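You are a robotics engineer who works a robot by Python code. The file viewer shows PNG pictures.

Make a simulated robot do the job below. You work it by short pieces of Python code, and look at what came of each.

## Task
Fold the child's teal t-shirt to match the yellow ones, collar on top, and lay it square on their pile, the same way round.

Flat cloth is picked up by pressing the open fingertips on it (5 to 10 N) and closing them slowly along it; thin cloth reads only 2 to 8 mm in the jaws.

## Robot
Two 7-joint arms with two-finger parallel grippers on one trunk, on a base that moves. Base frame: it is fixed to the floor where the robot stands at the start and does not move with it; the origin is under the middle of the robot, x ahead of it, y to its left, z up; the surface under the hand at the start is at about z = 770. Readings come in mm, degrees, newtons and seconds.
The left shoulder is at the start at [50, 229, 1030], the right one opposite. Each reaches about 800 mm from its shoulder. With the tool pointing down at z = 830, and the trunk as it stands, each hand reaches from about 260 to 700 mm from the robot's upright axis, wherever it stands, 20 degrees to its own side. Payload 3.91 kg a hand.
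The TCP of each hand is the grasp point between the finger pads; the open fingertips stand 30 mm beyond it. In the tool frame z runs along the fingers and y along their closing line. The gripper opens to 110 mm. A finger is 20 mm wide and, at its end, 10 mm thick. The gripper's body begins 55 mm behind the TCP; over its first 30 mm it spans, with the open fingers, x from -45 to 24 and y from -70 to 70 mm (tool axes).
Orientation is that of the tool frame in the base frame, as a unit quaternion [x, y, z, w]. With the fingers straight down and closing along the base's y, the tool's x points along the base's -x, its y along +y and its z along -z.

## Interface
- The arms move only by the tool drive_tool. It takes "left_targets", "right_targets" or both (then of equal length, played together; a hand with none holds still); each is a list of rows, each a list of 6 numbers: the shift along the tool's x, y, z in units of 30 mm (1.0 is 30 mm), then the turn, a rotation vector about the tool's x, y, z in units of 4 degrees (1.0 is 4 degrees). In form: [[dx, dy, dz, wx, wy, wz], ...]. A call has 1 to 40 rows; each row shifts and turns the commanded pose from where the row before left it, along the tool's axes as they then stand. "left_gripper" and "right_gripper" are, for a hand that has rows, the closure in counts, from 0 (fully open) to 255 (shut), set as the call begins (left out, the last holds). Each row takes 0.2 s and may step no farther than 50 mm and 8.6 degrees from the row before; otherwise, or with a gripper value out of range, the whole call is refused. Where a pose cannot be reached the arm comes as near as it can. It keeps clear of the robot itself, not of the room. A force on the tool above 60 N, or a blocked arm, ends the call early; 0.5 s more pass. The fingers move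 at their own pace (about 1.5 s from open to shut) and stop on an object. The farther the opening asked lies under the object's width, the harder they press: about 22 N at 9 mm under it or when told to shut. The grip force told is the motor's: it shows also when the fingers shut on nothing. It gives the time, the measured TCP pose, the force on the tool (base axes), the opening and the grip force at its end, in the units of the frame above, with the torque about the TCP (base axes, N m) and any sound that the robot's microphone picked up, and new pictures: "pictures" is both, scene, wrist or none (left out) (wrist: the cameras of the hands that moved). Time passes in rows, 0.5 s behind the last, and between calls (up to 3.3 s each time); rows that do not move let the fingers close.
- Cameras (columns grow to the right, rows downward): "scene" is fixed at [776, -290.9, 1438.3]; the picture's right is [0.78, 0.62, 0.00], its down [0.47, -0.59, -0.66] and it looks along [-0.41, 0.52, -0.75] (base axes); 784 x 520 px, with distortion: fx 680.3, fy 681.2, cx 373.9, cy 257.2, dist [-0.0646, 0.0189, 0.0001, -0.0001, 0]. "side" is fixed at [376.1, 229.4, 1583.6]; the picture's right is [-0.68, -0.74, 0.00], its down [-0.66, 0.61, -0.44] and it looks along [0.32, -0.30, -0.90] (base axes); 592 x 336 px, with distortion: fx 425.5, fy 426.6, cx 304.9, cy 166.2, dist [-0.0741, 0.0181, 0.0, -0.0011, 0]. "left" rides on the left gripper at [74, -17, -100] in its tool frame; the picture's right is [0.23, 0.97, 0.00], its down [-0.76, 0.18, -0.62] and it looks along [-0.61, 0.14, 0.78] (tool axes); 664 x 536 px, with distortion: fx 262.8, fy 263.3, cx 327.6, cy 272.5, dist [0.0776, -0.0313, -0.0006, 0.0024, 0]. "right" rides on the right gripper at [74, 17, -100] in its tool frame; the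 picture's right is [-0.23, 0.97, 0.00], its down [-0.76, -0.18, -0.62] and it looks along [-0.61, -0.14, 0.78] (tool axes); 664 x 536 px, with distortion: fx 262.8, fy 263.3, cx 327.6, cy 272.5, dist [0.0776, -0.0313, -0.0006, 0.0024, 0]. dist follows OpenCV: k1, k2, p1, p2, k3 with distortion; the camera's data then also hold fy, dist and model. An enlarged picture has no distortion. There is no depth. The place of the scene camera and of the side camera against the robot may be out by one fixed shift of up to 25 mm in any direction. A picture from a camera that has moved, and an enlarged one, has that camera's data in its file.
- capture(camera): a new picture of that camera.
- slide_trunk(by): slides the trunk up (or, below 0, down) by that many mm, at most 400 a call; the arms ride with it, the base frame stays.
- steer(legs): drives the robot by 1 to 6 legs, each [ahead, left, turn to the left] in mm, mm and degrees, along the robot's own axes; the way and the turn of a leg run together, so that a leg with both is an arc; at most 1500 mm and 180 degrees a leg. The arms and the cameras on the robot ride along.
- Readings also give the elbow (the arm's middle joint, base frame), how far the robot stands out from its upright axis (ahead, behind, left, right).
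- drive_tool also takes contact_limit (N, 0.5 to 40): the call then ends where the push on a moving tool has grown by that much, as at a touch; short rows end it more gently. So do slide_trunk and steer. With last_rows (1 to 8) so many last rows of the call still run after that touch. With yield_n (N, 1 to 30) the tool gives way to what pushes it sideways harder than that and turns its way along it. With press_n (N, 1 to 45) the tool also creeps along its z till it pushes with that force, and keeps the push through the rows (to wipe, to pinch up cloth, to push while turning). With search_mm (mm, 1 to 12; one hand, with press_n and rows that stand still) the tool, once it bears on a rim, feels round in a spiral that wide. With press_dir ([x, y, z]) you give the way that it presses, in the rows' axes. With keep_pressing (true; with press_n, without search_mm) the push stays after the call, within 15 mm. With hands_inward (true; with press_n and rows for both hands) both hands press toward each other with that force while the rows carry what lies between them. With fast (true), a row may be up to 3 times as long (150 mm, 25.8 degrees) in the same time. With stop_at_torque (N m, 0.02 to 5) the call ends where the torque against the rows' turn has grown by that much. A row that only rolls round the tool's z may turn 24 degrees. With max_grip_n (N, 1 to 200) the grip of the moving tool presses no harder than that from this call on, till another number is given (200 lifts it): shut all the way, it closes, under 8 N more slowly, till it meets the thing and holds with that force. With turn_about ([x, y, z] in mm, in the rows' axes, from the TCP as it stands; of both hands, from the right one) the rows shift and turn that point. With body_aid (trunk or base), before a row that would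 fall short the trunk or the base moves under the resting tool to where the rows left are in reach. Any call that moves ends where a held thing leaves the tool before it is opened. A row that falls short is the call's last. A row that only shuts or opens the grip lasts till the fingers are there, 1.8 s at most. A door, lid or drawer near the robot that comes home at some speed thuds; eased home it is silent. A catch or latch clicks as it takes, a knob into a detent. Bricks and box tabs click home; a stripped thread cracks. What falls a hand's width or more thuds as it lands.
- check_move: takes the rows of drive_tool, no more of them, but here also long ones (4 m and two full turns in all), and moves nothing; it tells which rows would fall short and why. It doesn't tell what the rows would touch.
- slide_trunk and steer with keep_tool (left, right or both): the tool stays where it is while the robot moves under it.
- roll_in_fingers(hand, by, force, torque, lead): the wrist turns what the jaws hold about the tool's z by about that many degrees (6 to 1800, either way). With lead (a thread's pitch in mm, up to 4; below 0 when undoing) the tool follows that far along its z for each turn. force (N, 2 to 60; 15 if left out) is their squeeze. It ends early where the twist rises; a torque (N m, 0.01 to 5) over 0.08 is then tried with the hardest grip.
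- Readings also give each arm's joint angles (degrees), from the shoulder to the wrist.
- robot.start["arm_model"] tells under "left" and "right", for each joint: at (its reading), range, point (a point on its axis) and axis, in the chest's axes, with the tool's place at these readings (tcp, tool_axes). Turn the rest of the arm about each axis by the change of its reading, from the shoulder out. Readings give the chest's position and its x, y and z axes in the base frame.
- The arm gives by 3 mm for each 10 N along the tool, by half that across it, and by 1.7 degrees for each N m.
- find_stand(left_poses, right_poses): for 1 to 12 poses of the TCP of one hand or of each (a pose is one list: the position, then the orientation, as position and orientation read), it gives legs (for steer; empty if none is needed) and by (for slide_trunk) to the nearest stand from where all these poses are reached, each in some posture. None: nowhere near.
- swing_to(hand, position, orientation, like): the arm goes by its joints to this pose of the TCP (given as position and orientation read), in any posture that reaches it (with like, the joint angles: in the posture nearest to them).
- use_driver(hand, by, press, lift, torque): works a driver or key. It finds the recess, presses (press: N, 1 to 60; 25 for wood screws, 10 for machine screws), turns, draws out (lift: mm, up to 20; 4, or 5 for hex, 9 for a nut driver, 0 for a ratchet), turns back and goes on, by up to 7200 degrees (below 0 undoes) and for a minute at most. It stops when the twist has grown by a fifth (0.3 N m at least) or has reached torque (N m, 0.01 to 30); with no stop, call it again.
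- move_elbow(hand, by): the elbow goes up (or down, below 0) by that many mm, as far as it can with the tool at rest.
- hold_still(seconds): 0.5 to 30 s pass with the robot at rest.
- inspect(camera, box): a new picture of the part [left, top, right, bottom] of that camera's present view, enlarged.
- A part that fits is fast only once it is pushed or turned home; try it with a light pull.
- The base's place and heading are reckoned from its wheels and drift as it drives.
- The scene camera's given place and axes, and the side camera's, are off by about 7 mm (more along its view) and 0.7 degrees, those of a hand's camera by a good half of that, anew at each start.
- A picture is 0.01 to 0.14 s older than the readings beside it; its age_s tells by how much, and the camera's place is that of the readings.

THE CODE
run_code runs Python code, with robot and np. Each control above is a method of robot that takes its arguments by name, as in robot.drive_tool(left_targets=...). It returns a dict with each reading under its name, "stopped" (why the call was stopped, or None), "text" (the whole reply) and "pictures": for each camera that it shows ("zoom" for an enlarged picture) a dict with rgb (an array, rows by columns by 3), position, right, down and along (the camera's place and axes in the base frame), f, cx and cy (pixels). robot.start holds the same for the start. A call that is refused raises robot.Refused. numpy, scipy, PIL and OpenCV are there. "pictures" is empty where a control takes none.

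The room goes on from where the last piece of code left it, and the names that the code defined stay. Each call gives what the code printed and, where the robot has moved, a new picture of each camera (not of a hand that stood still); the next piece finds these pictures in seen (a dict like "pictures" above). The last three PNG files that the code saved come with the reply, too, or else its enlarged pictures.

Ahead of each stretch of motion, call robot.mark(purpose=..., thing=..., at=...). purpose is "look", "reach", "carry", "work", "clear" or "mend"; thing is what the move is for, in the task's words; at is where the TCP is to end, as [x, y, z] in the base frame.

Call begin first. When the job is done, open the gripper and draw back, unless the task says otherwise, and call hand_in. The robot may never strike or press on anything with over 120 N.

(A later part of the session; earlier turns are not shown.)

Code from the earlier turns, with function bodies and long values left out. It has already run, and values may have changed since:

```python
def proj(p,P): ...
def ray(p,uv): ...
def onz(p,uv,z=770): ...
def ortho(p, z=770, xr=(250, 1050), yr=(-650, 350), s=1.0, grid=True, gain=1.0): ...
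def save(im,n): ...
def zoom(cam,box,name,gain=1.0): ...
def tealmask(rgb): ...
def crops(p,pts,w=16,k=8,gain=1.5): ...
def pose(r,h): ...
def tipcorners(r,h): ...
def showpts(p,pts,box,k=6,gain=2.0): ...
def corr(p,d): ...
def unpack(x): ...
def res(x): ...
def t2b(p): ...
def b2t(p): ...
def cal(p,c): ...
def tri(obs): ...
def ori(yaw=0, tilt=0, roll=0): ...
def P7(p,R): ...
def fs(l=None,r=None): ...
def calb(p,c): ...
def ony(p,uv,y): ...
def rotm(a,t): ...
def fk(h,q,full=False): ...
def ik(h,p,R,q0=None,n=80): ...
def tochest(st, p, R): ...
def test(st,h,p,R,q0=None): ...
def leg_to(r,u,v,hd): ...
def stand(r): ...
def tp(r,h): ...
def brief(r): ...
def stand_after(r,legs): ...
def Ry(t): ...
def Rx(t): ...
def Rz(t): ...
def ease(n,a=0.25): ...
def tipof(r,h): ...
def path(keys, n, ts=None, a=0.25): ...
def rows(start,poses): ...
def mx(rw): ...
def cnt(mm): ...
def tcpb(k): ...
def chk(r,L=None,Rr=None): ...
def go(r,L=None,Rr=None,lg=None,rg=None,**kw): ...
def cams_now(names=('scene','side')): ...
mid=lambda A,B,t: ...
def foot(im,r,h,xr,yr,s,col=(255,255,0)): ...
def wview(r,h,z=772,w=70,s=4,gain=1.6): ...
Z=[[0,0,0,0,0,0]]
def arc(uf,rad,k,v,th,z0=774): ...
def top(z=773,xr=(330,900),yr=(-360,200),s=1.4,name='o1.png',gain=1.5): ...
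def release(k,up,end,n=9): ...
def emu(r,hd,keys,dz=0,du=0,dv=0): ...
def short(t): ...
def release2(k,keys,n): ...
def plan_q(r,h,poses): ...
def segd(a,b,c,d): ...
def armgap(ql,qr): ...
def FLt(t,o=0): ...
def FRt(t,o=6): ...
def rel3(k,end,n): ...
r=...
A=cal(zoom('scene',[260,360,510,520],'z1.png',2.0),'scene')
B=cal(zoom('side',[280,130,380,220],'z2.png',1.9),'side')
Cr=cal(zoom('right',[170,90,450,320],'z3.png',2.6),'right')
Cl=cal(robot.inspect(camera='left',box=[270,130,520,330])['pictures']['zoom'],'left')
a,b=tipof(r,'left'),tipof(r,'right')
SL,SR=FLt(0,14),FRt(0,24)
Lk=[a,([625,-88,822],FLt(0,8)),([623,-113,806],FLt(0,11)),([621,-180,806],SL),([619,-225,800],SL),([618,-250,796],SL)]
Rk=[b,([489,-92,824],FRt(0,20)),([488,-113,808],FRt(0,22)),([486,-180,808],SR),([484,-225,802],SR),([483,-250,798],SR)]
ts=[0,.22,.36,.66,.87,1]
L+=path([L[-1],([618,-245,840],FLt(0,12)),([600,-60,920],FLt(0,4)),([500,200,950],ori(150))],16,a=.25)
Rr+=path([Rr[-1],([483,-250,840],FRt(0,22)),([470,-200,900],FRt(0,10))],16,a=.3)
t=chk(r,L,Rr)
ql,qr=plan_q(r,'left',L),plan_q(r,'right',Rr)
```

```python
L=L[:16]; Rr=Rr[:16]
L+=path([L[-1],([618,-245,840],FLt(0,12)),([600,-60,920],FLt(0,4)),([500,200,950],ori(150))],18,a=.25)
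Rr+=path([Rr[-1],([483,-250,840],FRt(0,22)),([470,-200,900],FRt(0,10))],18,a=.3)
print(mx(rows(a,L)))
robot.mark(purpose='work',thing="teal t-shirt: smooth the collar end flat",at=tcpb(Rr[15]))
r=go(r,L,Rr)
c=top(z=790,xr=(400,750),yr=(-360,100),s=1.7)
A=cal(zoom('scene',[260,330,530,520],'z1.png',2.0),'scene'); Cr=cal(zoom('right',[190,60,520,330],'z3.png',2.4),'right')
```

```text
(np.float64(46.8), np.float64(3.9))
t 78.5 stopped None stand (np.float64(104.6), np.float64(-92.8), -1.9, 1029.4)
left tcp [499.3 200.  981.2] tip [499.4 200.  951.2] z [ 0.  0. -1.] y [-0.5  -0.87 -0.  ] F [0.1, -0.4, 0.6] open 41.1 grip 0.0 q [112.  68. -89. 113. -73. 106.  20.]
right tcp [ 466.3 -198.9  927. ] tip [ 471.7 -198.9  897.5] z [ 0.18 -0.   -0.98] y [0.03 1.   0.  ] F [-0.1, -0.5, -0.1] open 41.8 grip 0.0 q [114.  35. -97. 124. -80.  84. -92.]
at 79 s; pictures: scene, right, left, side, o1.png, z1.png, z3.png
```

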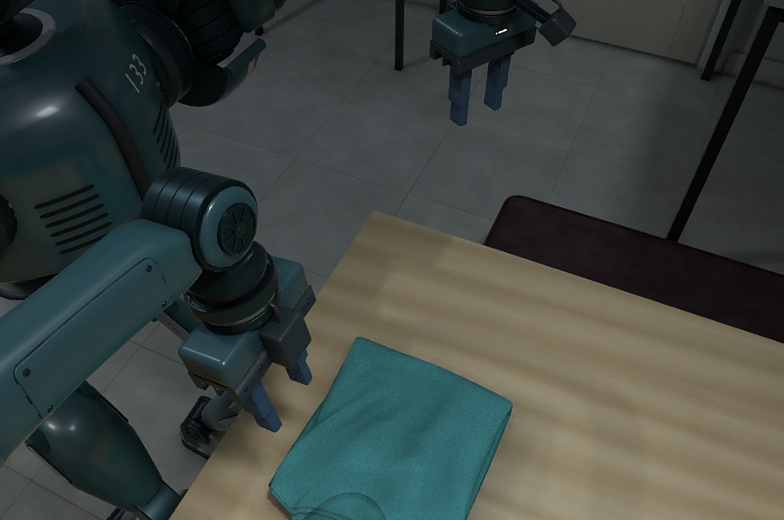

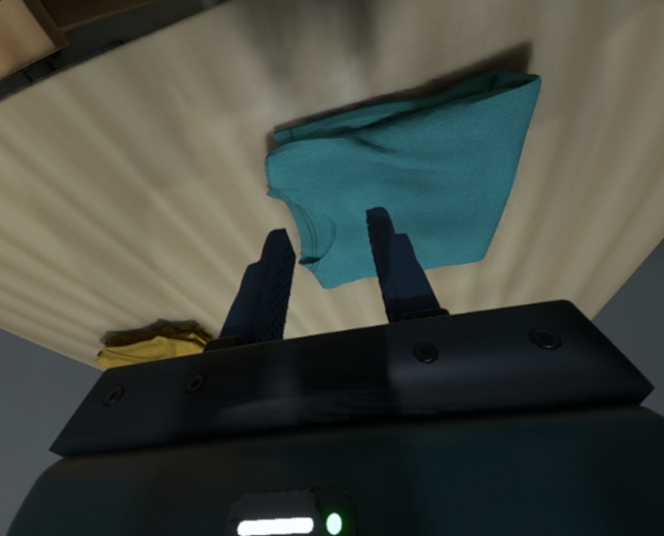

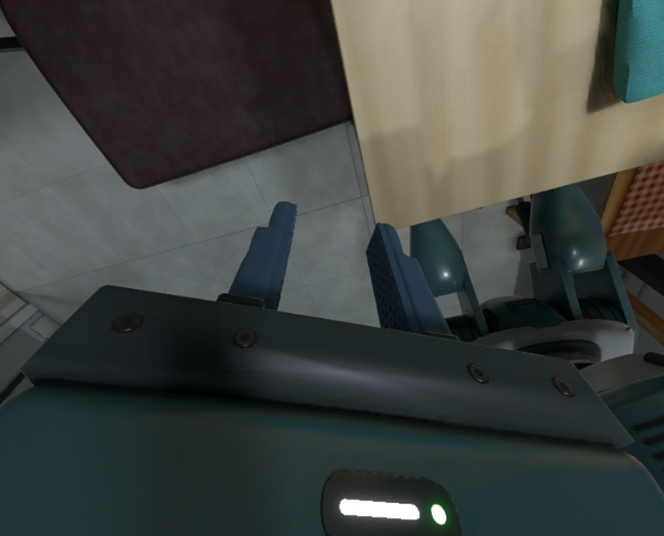

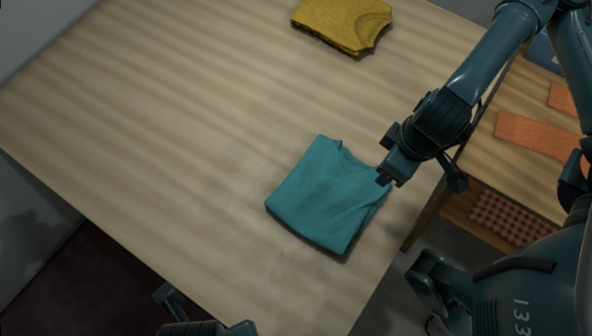

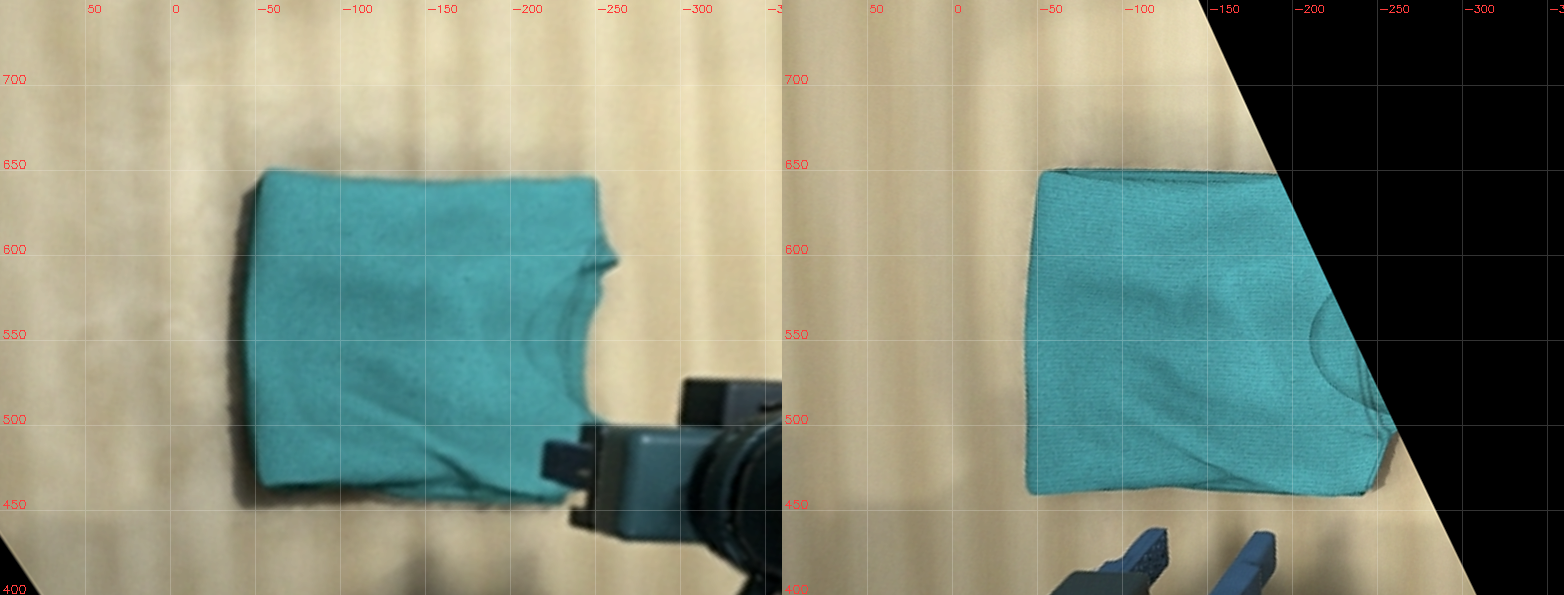

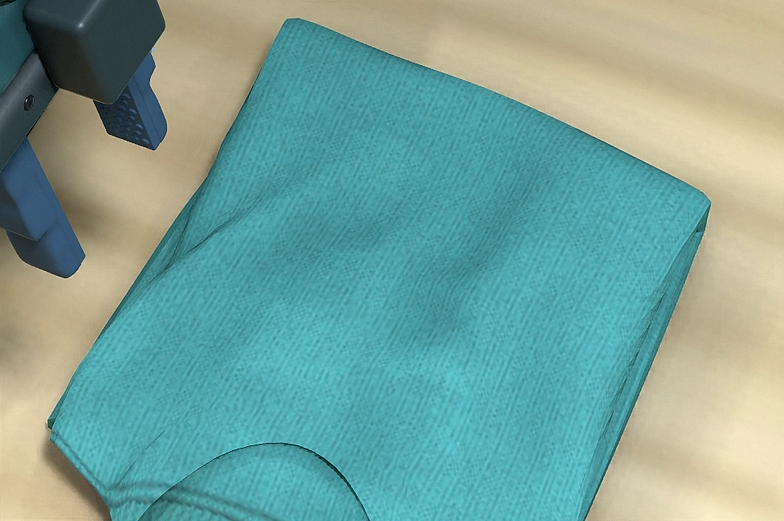

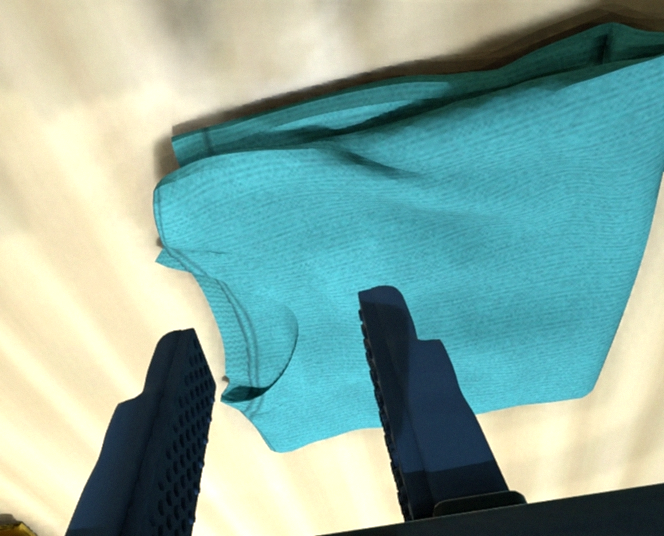

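```python
Py=cal(zoom('side',[282,0,402,68],'z1.png',1.7),'side'); Pr=cal(zoom('right',[85,300,225,400],'z2.png',2.2),'right')
zs=cal(zoom('side',[255,165,365,265],'z3.png',1.8),'side')
def carry_keys(vp=-571):
    P=ori(0); Q=ori(-90)
    return [([554,-52,830],Rx(-4)@P),([554,-52,776],Rx(-4)@P),([554,-110,930],P),([556,-250,1015],P),([590,-450,1030],ori(-55)),([625,vp,1015],Q),([700,vp,992],Q),([770,vp,958],Ry(8)@Q),([830,vp,895],Ry(20)@Q),([866,vp,820],Ry(27)@Q),([895,vp,825],Ry(36)@Q)]
for hd in (20,28,35,42):
    print(hd,short(chk(r,None,emu(r,hd,carry_keys(),du=-3,dv=3))))
```

```text
20 right hand would fall short: row 5, 6 (row 5: joint 1, 6 at its end (1 is at the shoulder); short by 44.0 mm and 12.0 degrees)
28 right hand would fall short: row 5, 6, 7, 8, 9 (row 5: joint 1, 6 at its end (1 is at the shoulder); short by 160.0 mm and 43.0 degrees)
35 right hand would fall short: row 4, 5, 6, 7, 8, 9, 10, 11 (row 4: joint 1, 6 at its end (1 is at the shoulder); short by 25.0 mm and 0.0 degrees)
42 right hand would fall short: row 4, 5, 6, 7, 8, 9, 10, 11 (row 4: joint 6 at its end (1 is at the shoulder); short by 88.0 mm and 0.0 degrees)
at 79 s; pictures: scene, side, z1.png, z2.png, z3.png
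```

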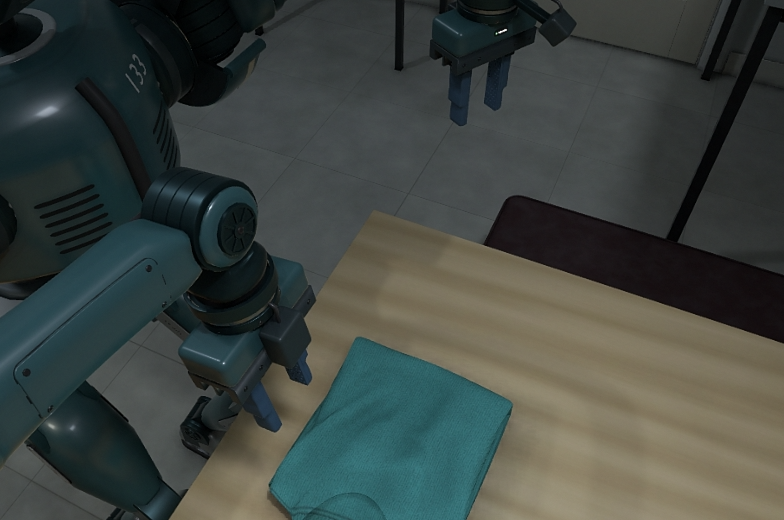

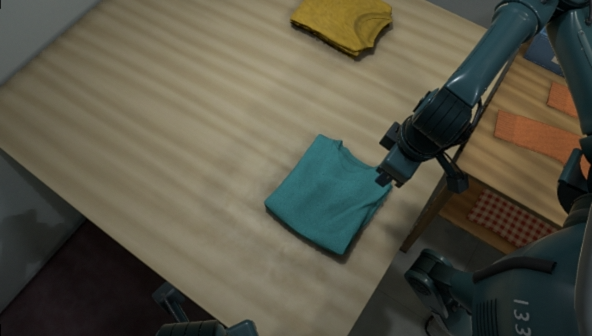

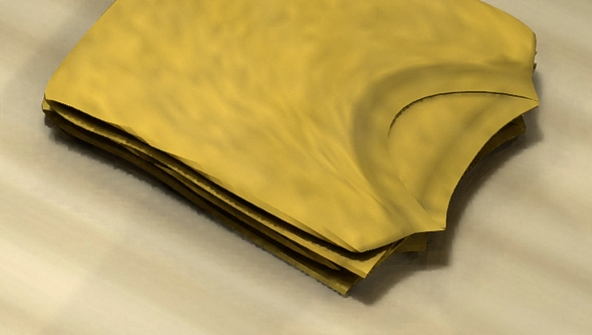

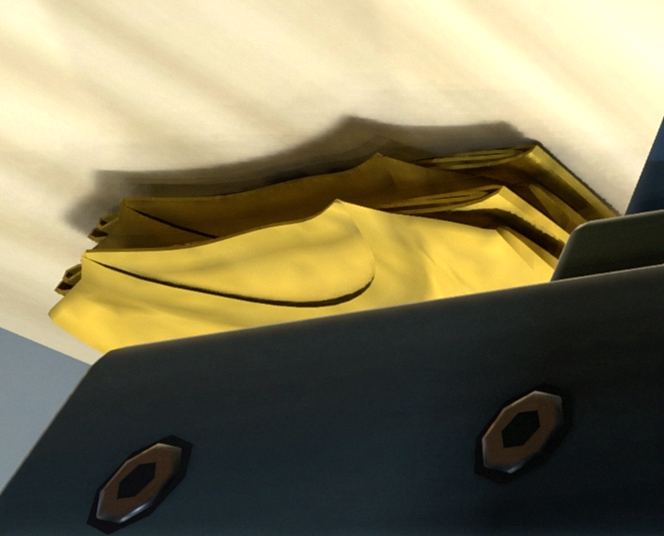

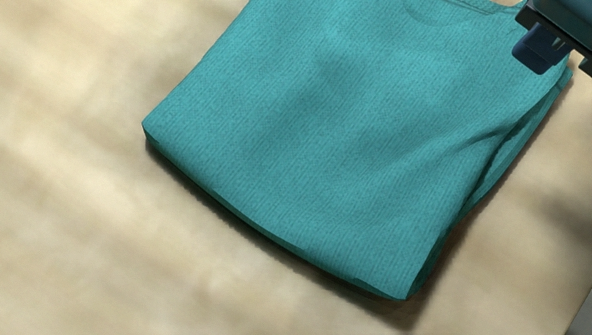

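```python
for n,p,q in [('collar tip L',(446,230),(336,200)),('collar tip R',(538,102),(84,251)),('shoulder L',(360,252),(497,228)),('hem L upper',(366,276),(502,187)),('hem L lower',(345,296),(533,143)),('shoulder R',(535,38),(49,313)),('lower tip L',(426,250),(378,153))]:
    P,e=tri([(Py,p),(Pr,q)]); print(n,P.round(1),e)
for z in (800,808): print(z,onz(Py,[[46,93],[60,62],[115,0],[200,165],[490,3]],z).round())
print('teal near fold corner',tri([(zs,(400,298)),(A,(292,19)),(cal(robot.capture(camera='right')['pictures']['right'],'right'),(540,76))]))
print('teal far fold corner',tri([(zs,(143,122)),(A,(708,196))]))
for dz in (80,120,160):
  for hd in (22,30,38):
    print(dz,hd,short(chk(r,None,emu(r,hd,carry_keys(),du=-3,dv=3,dz=dz))))
```

```text
collar tip L [ 664.7 -512.8  805.2] [array([-2.9,  1.8]), array([-6.2,  1.6])]
collar tip R [ 669.7 -614.4  802.4] [array([-4.4,  2. ]), array([-9.4,  1.5])]
shoulder L [ 691.1 -474.3  808.7] [array([-2.6,  2.1]), array([-5.5,  1.9])]
hem L upper [ 684.7 -471.4  798.2] [array([-2.7,  2.2]), array([-5.6,  1.9])]
hem L lower [ 694.3 -472.9  776.3] [array([-1.3,  1.1]), array([-2.7,  1. ])]
shoulder R [ 689.8 -644.8  810.2] [array([-4.3,  1.9]), array([-8.9,  1.5])]
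lower tip L [ 673.5 -514.   783.8] [array([-3. ,  2.1]), array([-6.4,  1.7])]
800 [[ 883. -483.  800.]
 [ 889. -504.  800.]
 [ 890. -557.  800.]
 [ 790. -486.  800.]
 [ 724. -667.  800.]]
808 [[ 878. -476.  808.]
 [ 884. -498.  808.]
 [ 885. -550.  808.]
 [ 786. -480.  808.]
 [ 721. -658.  808.]]
teal near fold corner (array([465.32841379, -50.98259883, 800.80281964]), [array([-0.4, -0.2]), array([ 0.5, -2.1]), array([-1.7,  0. ])])
teal far fold corner (array([648.16266031, -56.03704821, 796.13414416]), [array([-1. , -0.3]), array([-1.6,  0.1])])
80 22 every row is in reach
80 30 every row is in reach
80 38 every row is in reach
120 22 right hand would fall short: row 10, 11 (row 10: the arm is stretched; short by 14.0 mm and 1.0 degrees; the last pose is in reach with the trunk moved by -50.0 mm)
120 30 every row is in reach
120 38 every row is in reach
160 22 right hand would fall short: row 10, 11 (row 10: the arm is stretched; short by 40.0 mm and 3.0 degrees; the last pose is in reach with the trunk moved by -100.0 mm)
160 30 right hand would fall short: row 10, 11 (row 10: the arm is stretched; short by 8.0 mm and 1.0 degrees; the last pose is in reach with the trunk moved by -50.0 mm)
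160 38 every row is in reach
at 79 s; pictures: scene, side
```

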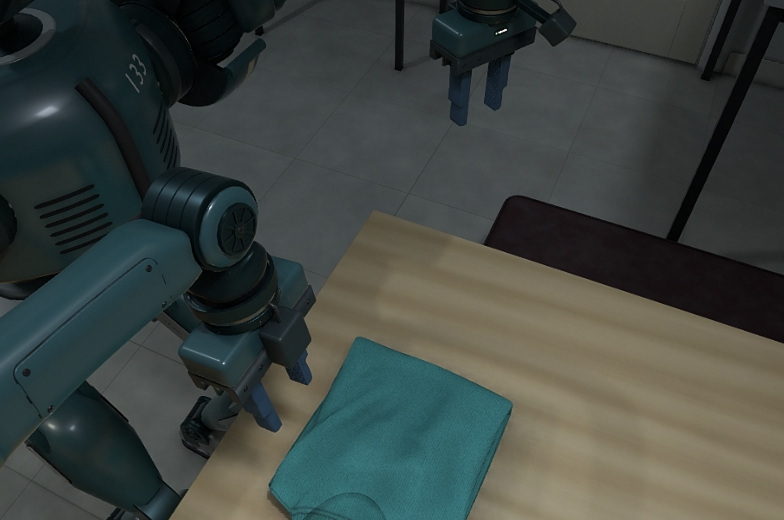

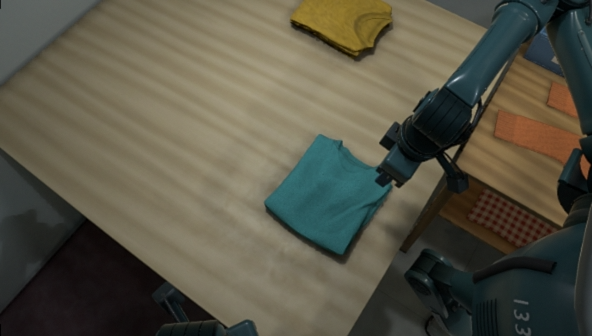

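```python
lg=leg_to(r,100,-88,32); print(lg)
robot.mark(purpose='reach',thing="folded teal t-shirt, its folded end",at=tcpb(([554,-52,776],ori(0))))
r=robot.steer(legs=[lg]); brief(r)
W={k:cal(robot.capture(camera=k)['pictures'][k],k) for k in('left','right')}
```

```text
[-3.2438238249002254, 5.92577375846111, 33.9]
t 80.6 stopped None stand (np.float64(101.6), np.float64(-89.4), 32.5, 1029.2)
left tcp [255.6 377.  980.8] tip [255.7 377.1 950.8] z [ 0.  0. -1.] y [ 0.09 -1.   -0.  ] F [0.2, -0.8, 0.4] open 41.1 grip 0.1 q [112.  68. -89. 113. -73. 106.  20.]
right tcp [455.3  31.1 928. ] tip [459.6  34.  898.5] z [ 0.14  0.1  -0.98] y [-0.55  0.84  0.  ] F [-0.2, 0.3, -0.5] open 41.8 grip 0.0 q [114.  35. -97. 124. -80.  84. -93.]
at 81 s; pictures: scene, right, left, side
```

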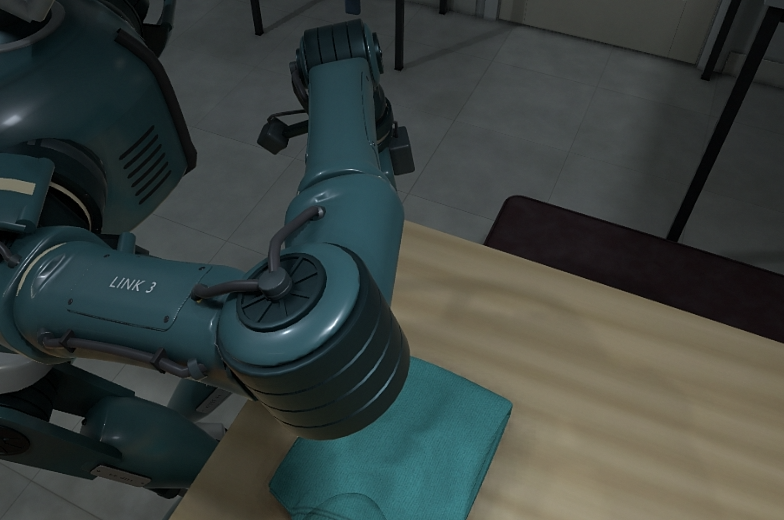

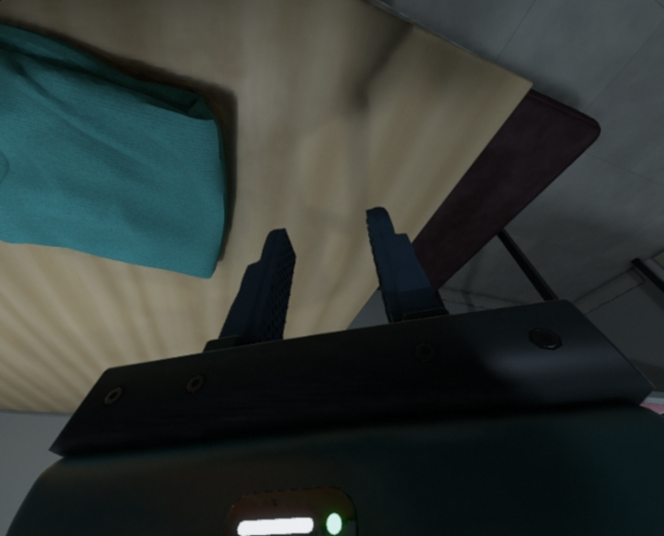

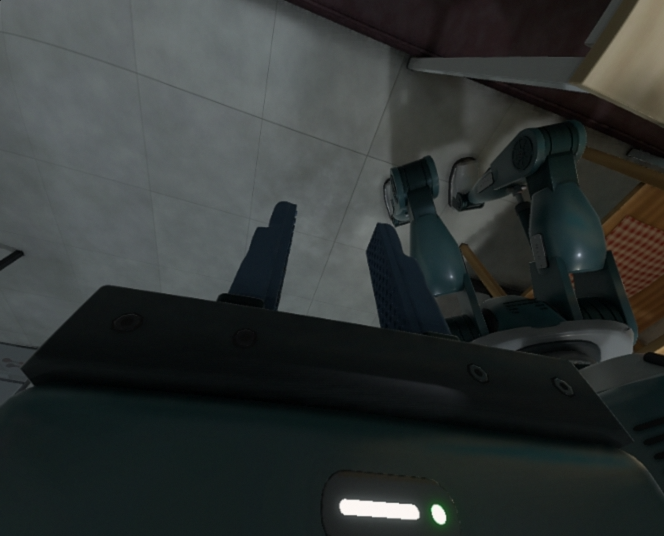

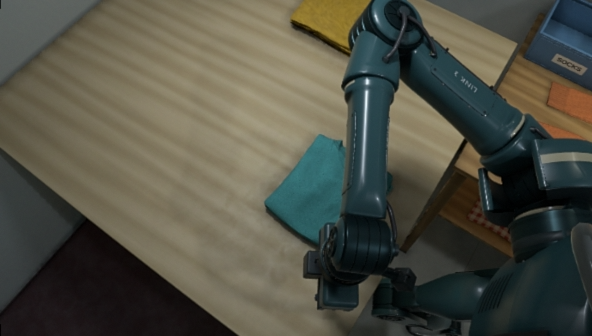

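```python
print('table corner (was 378.3,169.6)',onz(W['right'],[[532,83]],769.5).round(1))
print('teal corners (were 465.3,-51 ; 648.2,-56)',onz(W['right'],[[215,120]],800.8).round(1),onz(W['right'],[[211,277]],796).round(1))
Cr=cal(zoom('right',[100,60,300,290],'z1.png',2.4),'right')
save(np.hstack([ortho(Cr,797,(440,680),(-130,10),3.5,gain=2.4),ortho(zs,797,(440,680),(-130,10),3.5,gain=1.9),ortho(A,797,(440,680),(-130,10),3.5,gain=2.0)]),'z2.png')
print(Cr['position'])
```

```text
table corner (was 378.3,169.6) [[372.6 173.9 769.5]]
teal corners (were 465.3,-51 ; 648.2,-56) [[462.9 -46.  800.8]] [[645.4 -44.4 796. ]]
[ 372.01940567   -3.53886442 1011.64806445]
at 81 s; pictures: z1.png, z2.png
```

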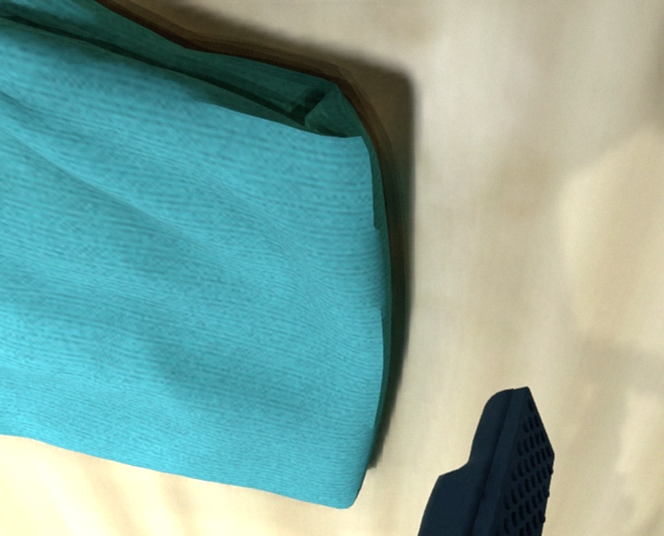

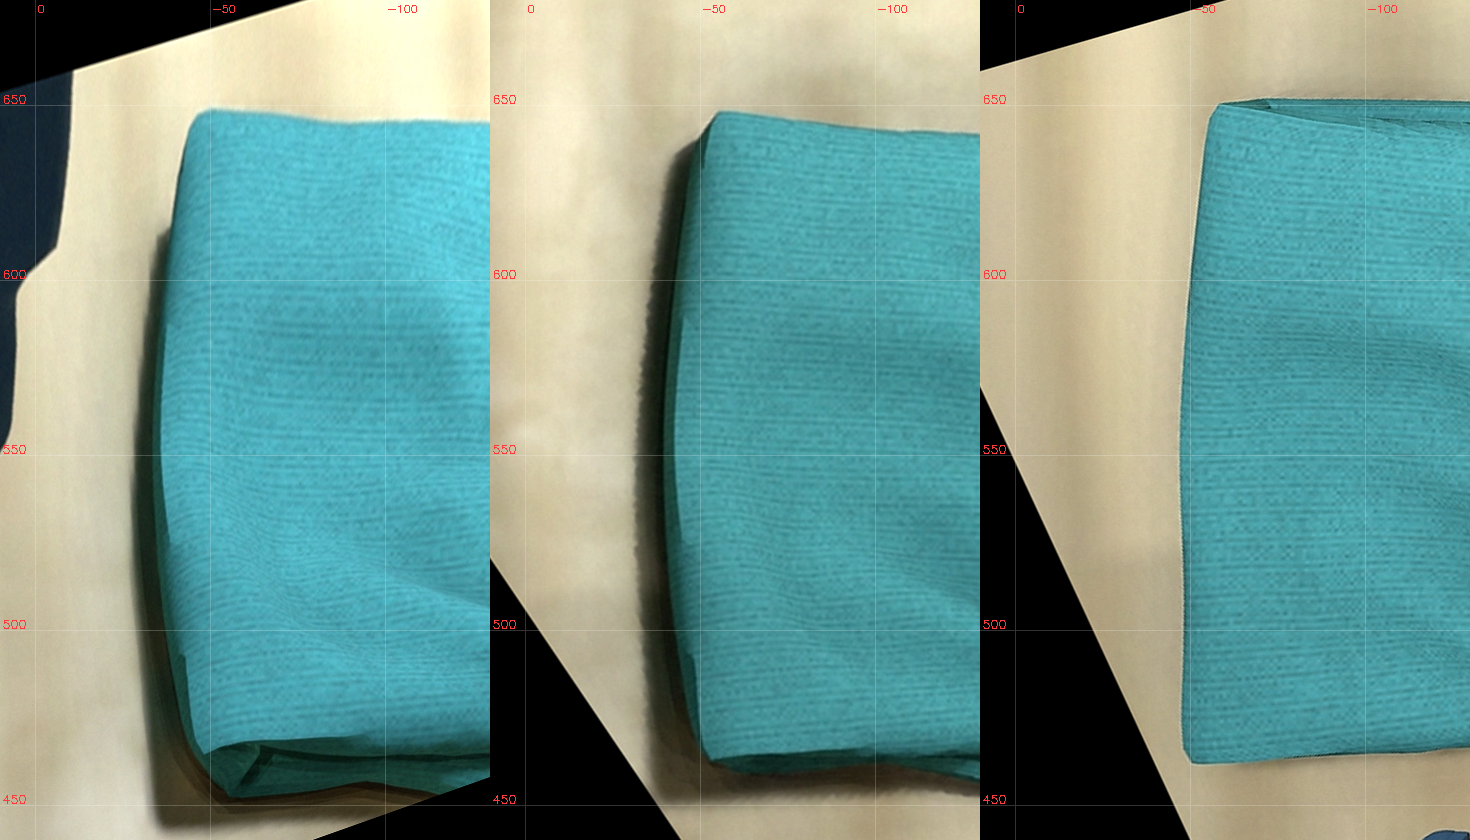

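```python
b=tipof(r,'right'); PK=Rx(-4)@ori(0)
Rr=path([b,([545,-34,850],Rx(-3)@ori(4,1)),([555,-41,813],PK)],10,a=.3)
print(mx(rows(b,Rr)),short(chk(r,None,Rr)))
r=go(r,None,Rr,rg=37)
save(wview(r,'right',797,w=100,s=3.5,gain=2.2),'o2.png')
```

```text
(np.float64(24.8), np.float64(5.9)) every row is in reach
t 83.0 stopped None stand (np.float64(101.6), np.float64(-89.3), 32.6, 1030.4)
left tcp [255.1 377.4 980.7] tip [255.3 377.4 950.7] z [ 0.01 -0.   -1.  ] y [ 0.09 -1.    0.  ] F [0.0, 0.3, -0.8] open 41.1 grip 0.0 q [112.  68. -89. 114. -73. 106.  20.]
right tcp [554.4 -39.8 843.5] tip [554.3 -41.9 813.6] z [-0.   -0.07 -1.  ] y [-0.    1.   -0.07] F [-0.4, 0.3, 0.3] open 36.7 grip 0.0 q [ 105.   48. -107.  114.  -83.   85.  -84.]
at 83 s; pictures: scene, right, side, o2.png
```

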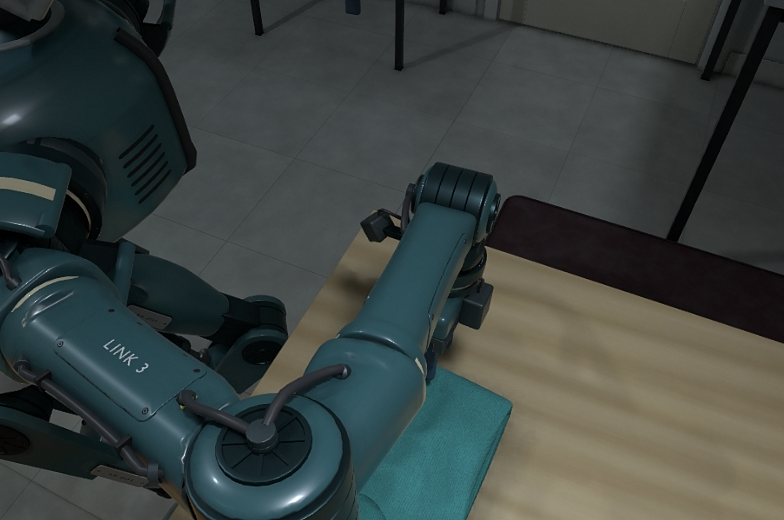

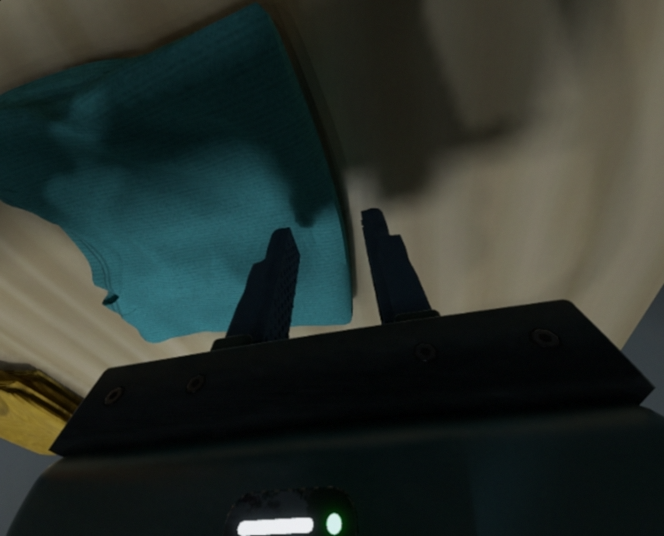

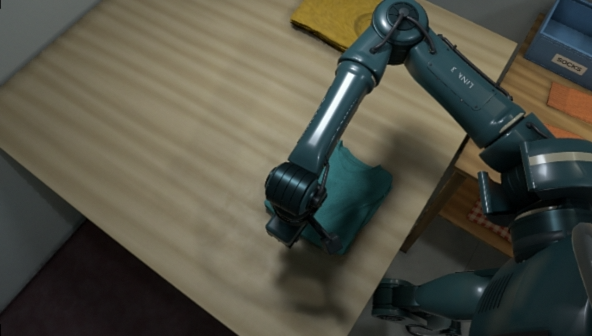

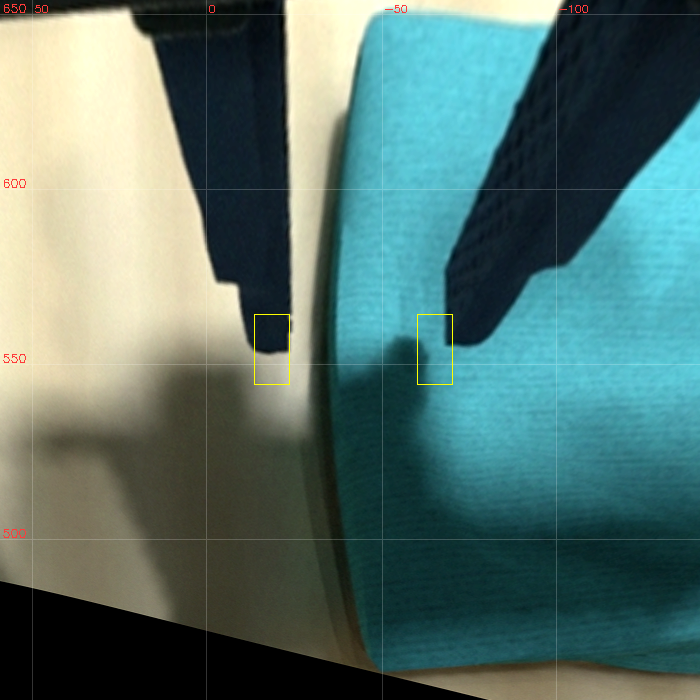

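```python
Rr=[([555,-41,z],PK) for z in (806,797,789,784,781,781,781,781,781)]
r=go(r,None,Rr,press_n=7); print(r['right_mean force'])
za=zoom('right',[220,120,440,320],'z1.png',2.6)
```

```text
t 85.0 stopped None stand (np.float64(101.6), np.float64(-89.3), 32.6, 1030.3)
left tcp [254.5 375.8 980.9] tip [254.7 375.8 950.9] z [ 0.01 -0.   -1.  ] y [ 0.09 -1.    0.  ] F [0.1, 0.5, 0.2] open 41.1 grip 0.0 q [112.  68. -89. 114. -73. 106.  20.]
right tcp [556.3 -38.1 802.5] tip [556.5 -40.2 772.6] z [ 0.01 -0.07 -1.  ] y [-0.    1.   -0.07] F [-0.3, -0.1, 6.4] open 37.0 grip 0.2 q [ 100.   48. -109.  113.  -88.   80.  -83.]
[-0.08, 0.1, 9.87]
at 85 s; pictures: scene, right, side, z1.png
```

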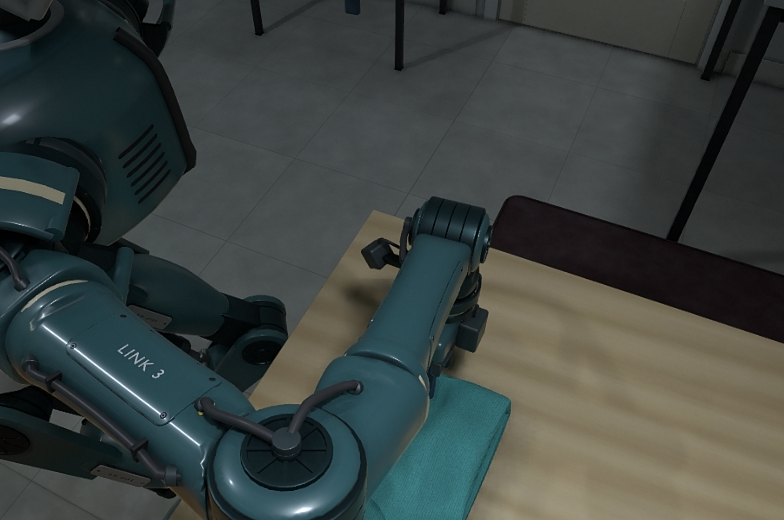

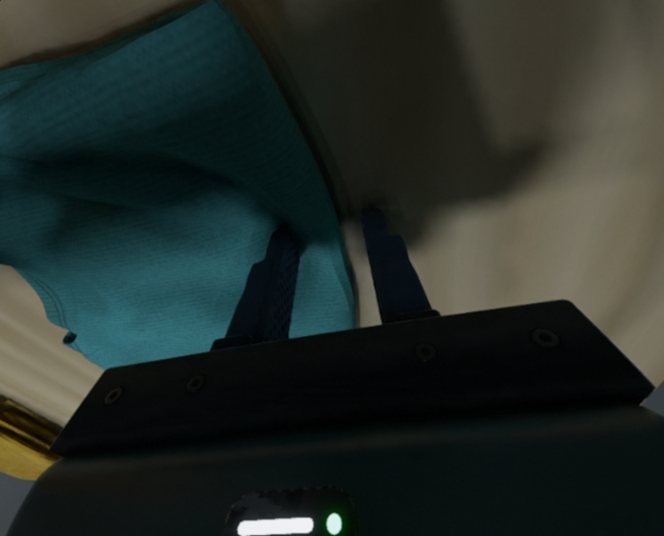

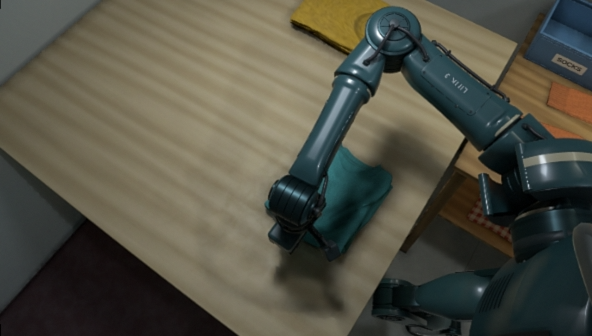

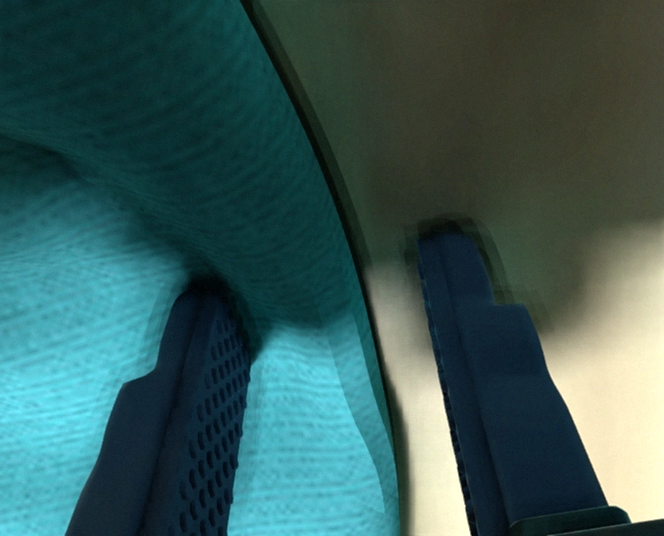

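```python
r=robot.drive_tool(right_targets=Z*6,right_gripper=255,press_n=6,max_grip_n=22); brief(r)
za=zoom('right',[220,120,440,320],'z1.png',2.6)
c=top(z=790,xr=(400,750),yr=(-360,100),s=1.7)
```

```text
t 87.0 stopped None stand (np.float64(101.6), np.float64(-89.3), 32.6, 1030.4)
left tcp [254.7 375.7 981.1] tip [254.9 375.7 951.1] z [ 0.01 -0.   -1.  ] y [ 0.09 -1.    0.  ] F [0.5, 0.6, 0.6] open 41.1 grip 0.0 q [112.  68. -89. 114. -73. 106.  20.]
right tcp [554.8 -38.3 804.2] tip [555.  -40.4 774.3] z [ 0.01 -0.07 -1.  ] y [ 0.01  1.   -0.07] F [0.4, -2.0, 5.5] open 4.8 grip 21.9 q [ 100.   48. -109.  113.  -88.   81.  -83.]
at 87 s; pictures: scene, right, side, z1.png, o1.png
```

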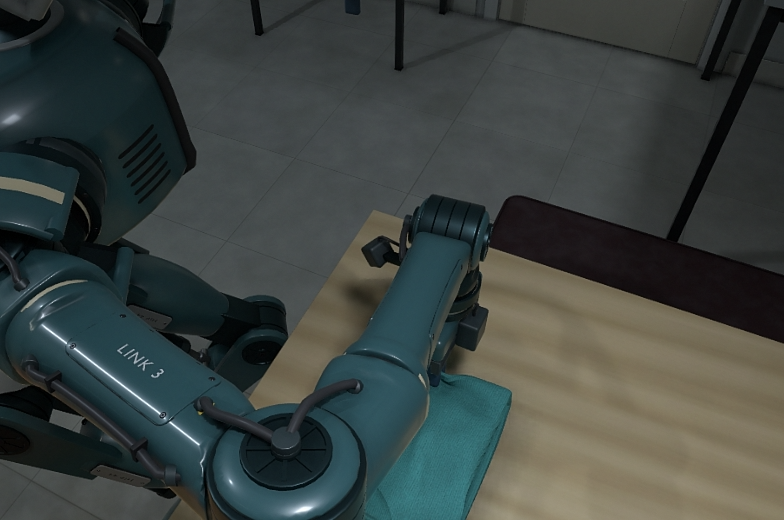

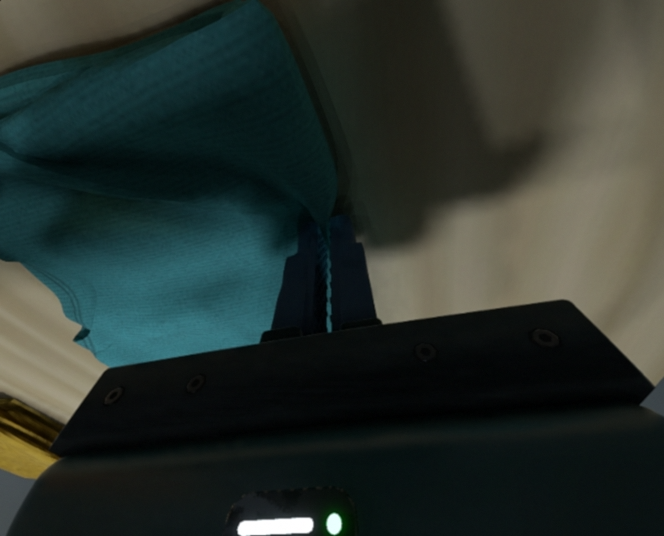

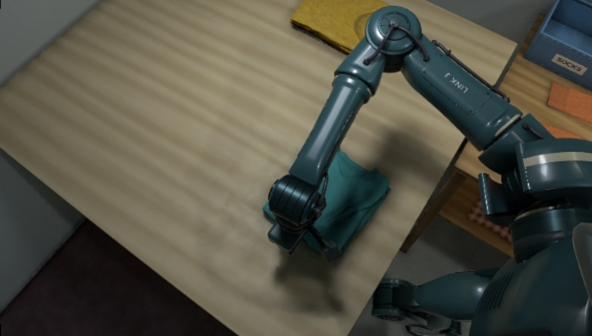

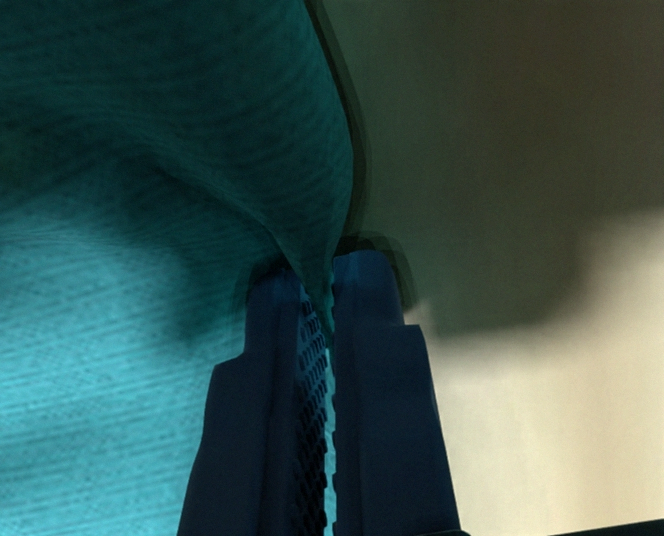

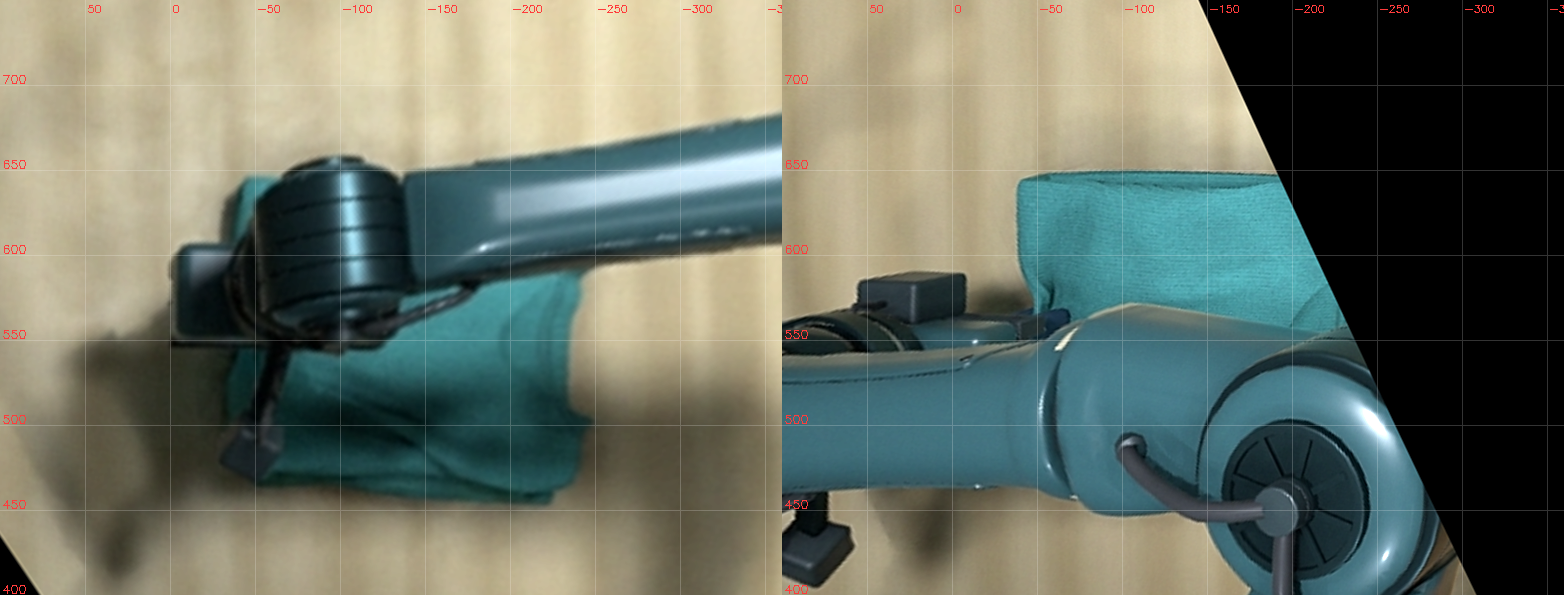

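```python
robot.mark(purpose='carry',thing="folded teal t-shirt, onto the yellow pile",at=tcpb(([866,-560,828],Ry(27)@ori(-90))))
r=robot.slide_trunk(by=95); brief(r)
za=zoom('right',[0,0,440,400],'z1.png',2.2); zb=zoom('scene',[250,250,560,520],'z2.png',1.9); zc=zoom('side',[240,120,420,270],'z3.png',1.7)
```

```text
t 88.8 stopped None stand (np.float64(101.6), np.float64(-89.3), 32.6, 1124.0)
left tcp [ 252.7  377.7 1076. ] tip [ 252.8  377.7 1046. ] z [ 0.01 -0.   -1.  ] y [ 0.09 -1.    0.  ] F [-0.2, 1.5, -0.4] open 41.1 grip 0.0 q [112.  68. -89. 114. -73. 106.  20.]
right tcp [555.8 -38.4 896.4] tip [556.  -40.5 866.5] z [ 0.01 -0.07 -1.  ] y [ 0.01  1.   -0.07] F [-0.5, -0.9, 0.4] open 4.7 grip 21.4 q [ 100.   48. -109.  113.  -89.   81.  -83.]
at 89 s; pictures: scene, right, left, side, z1.png, z2.png, z3.png
```

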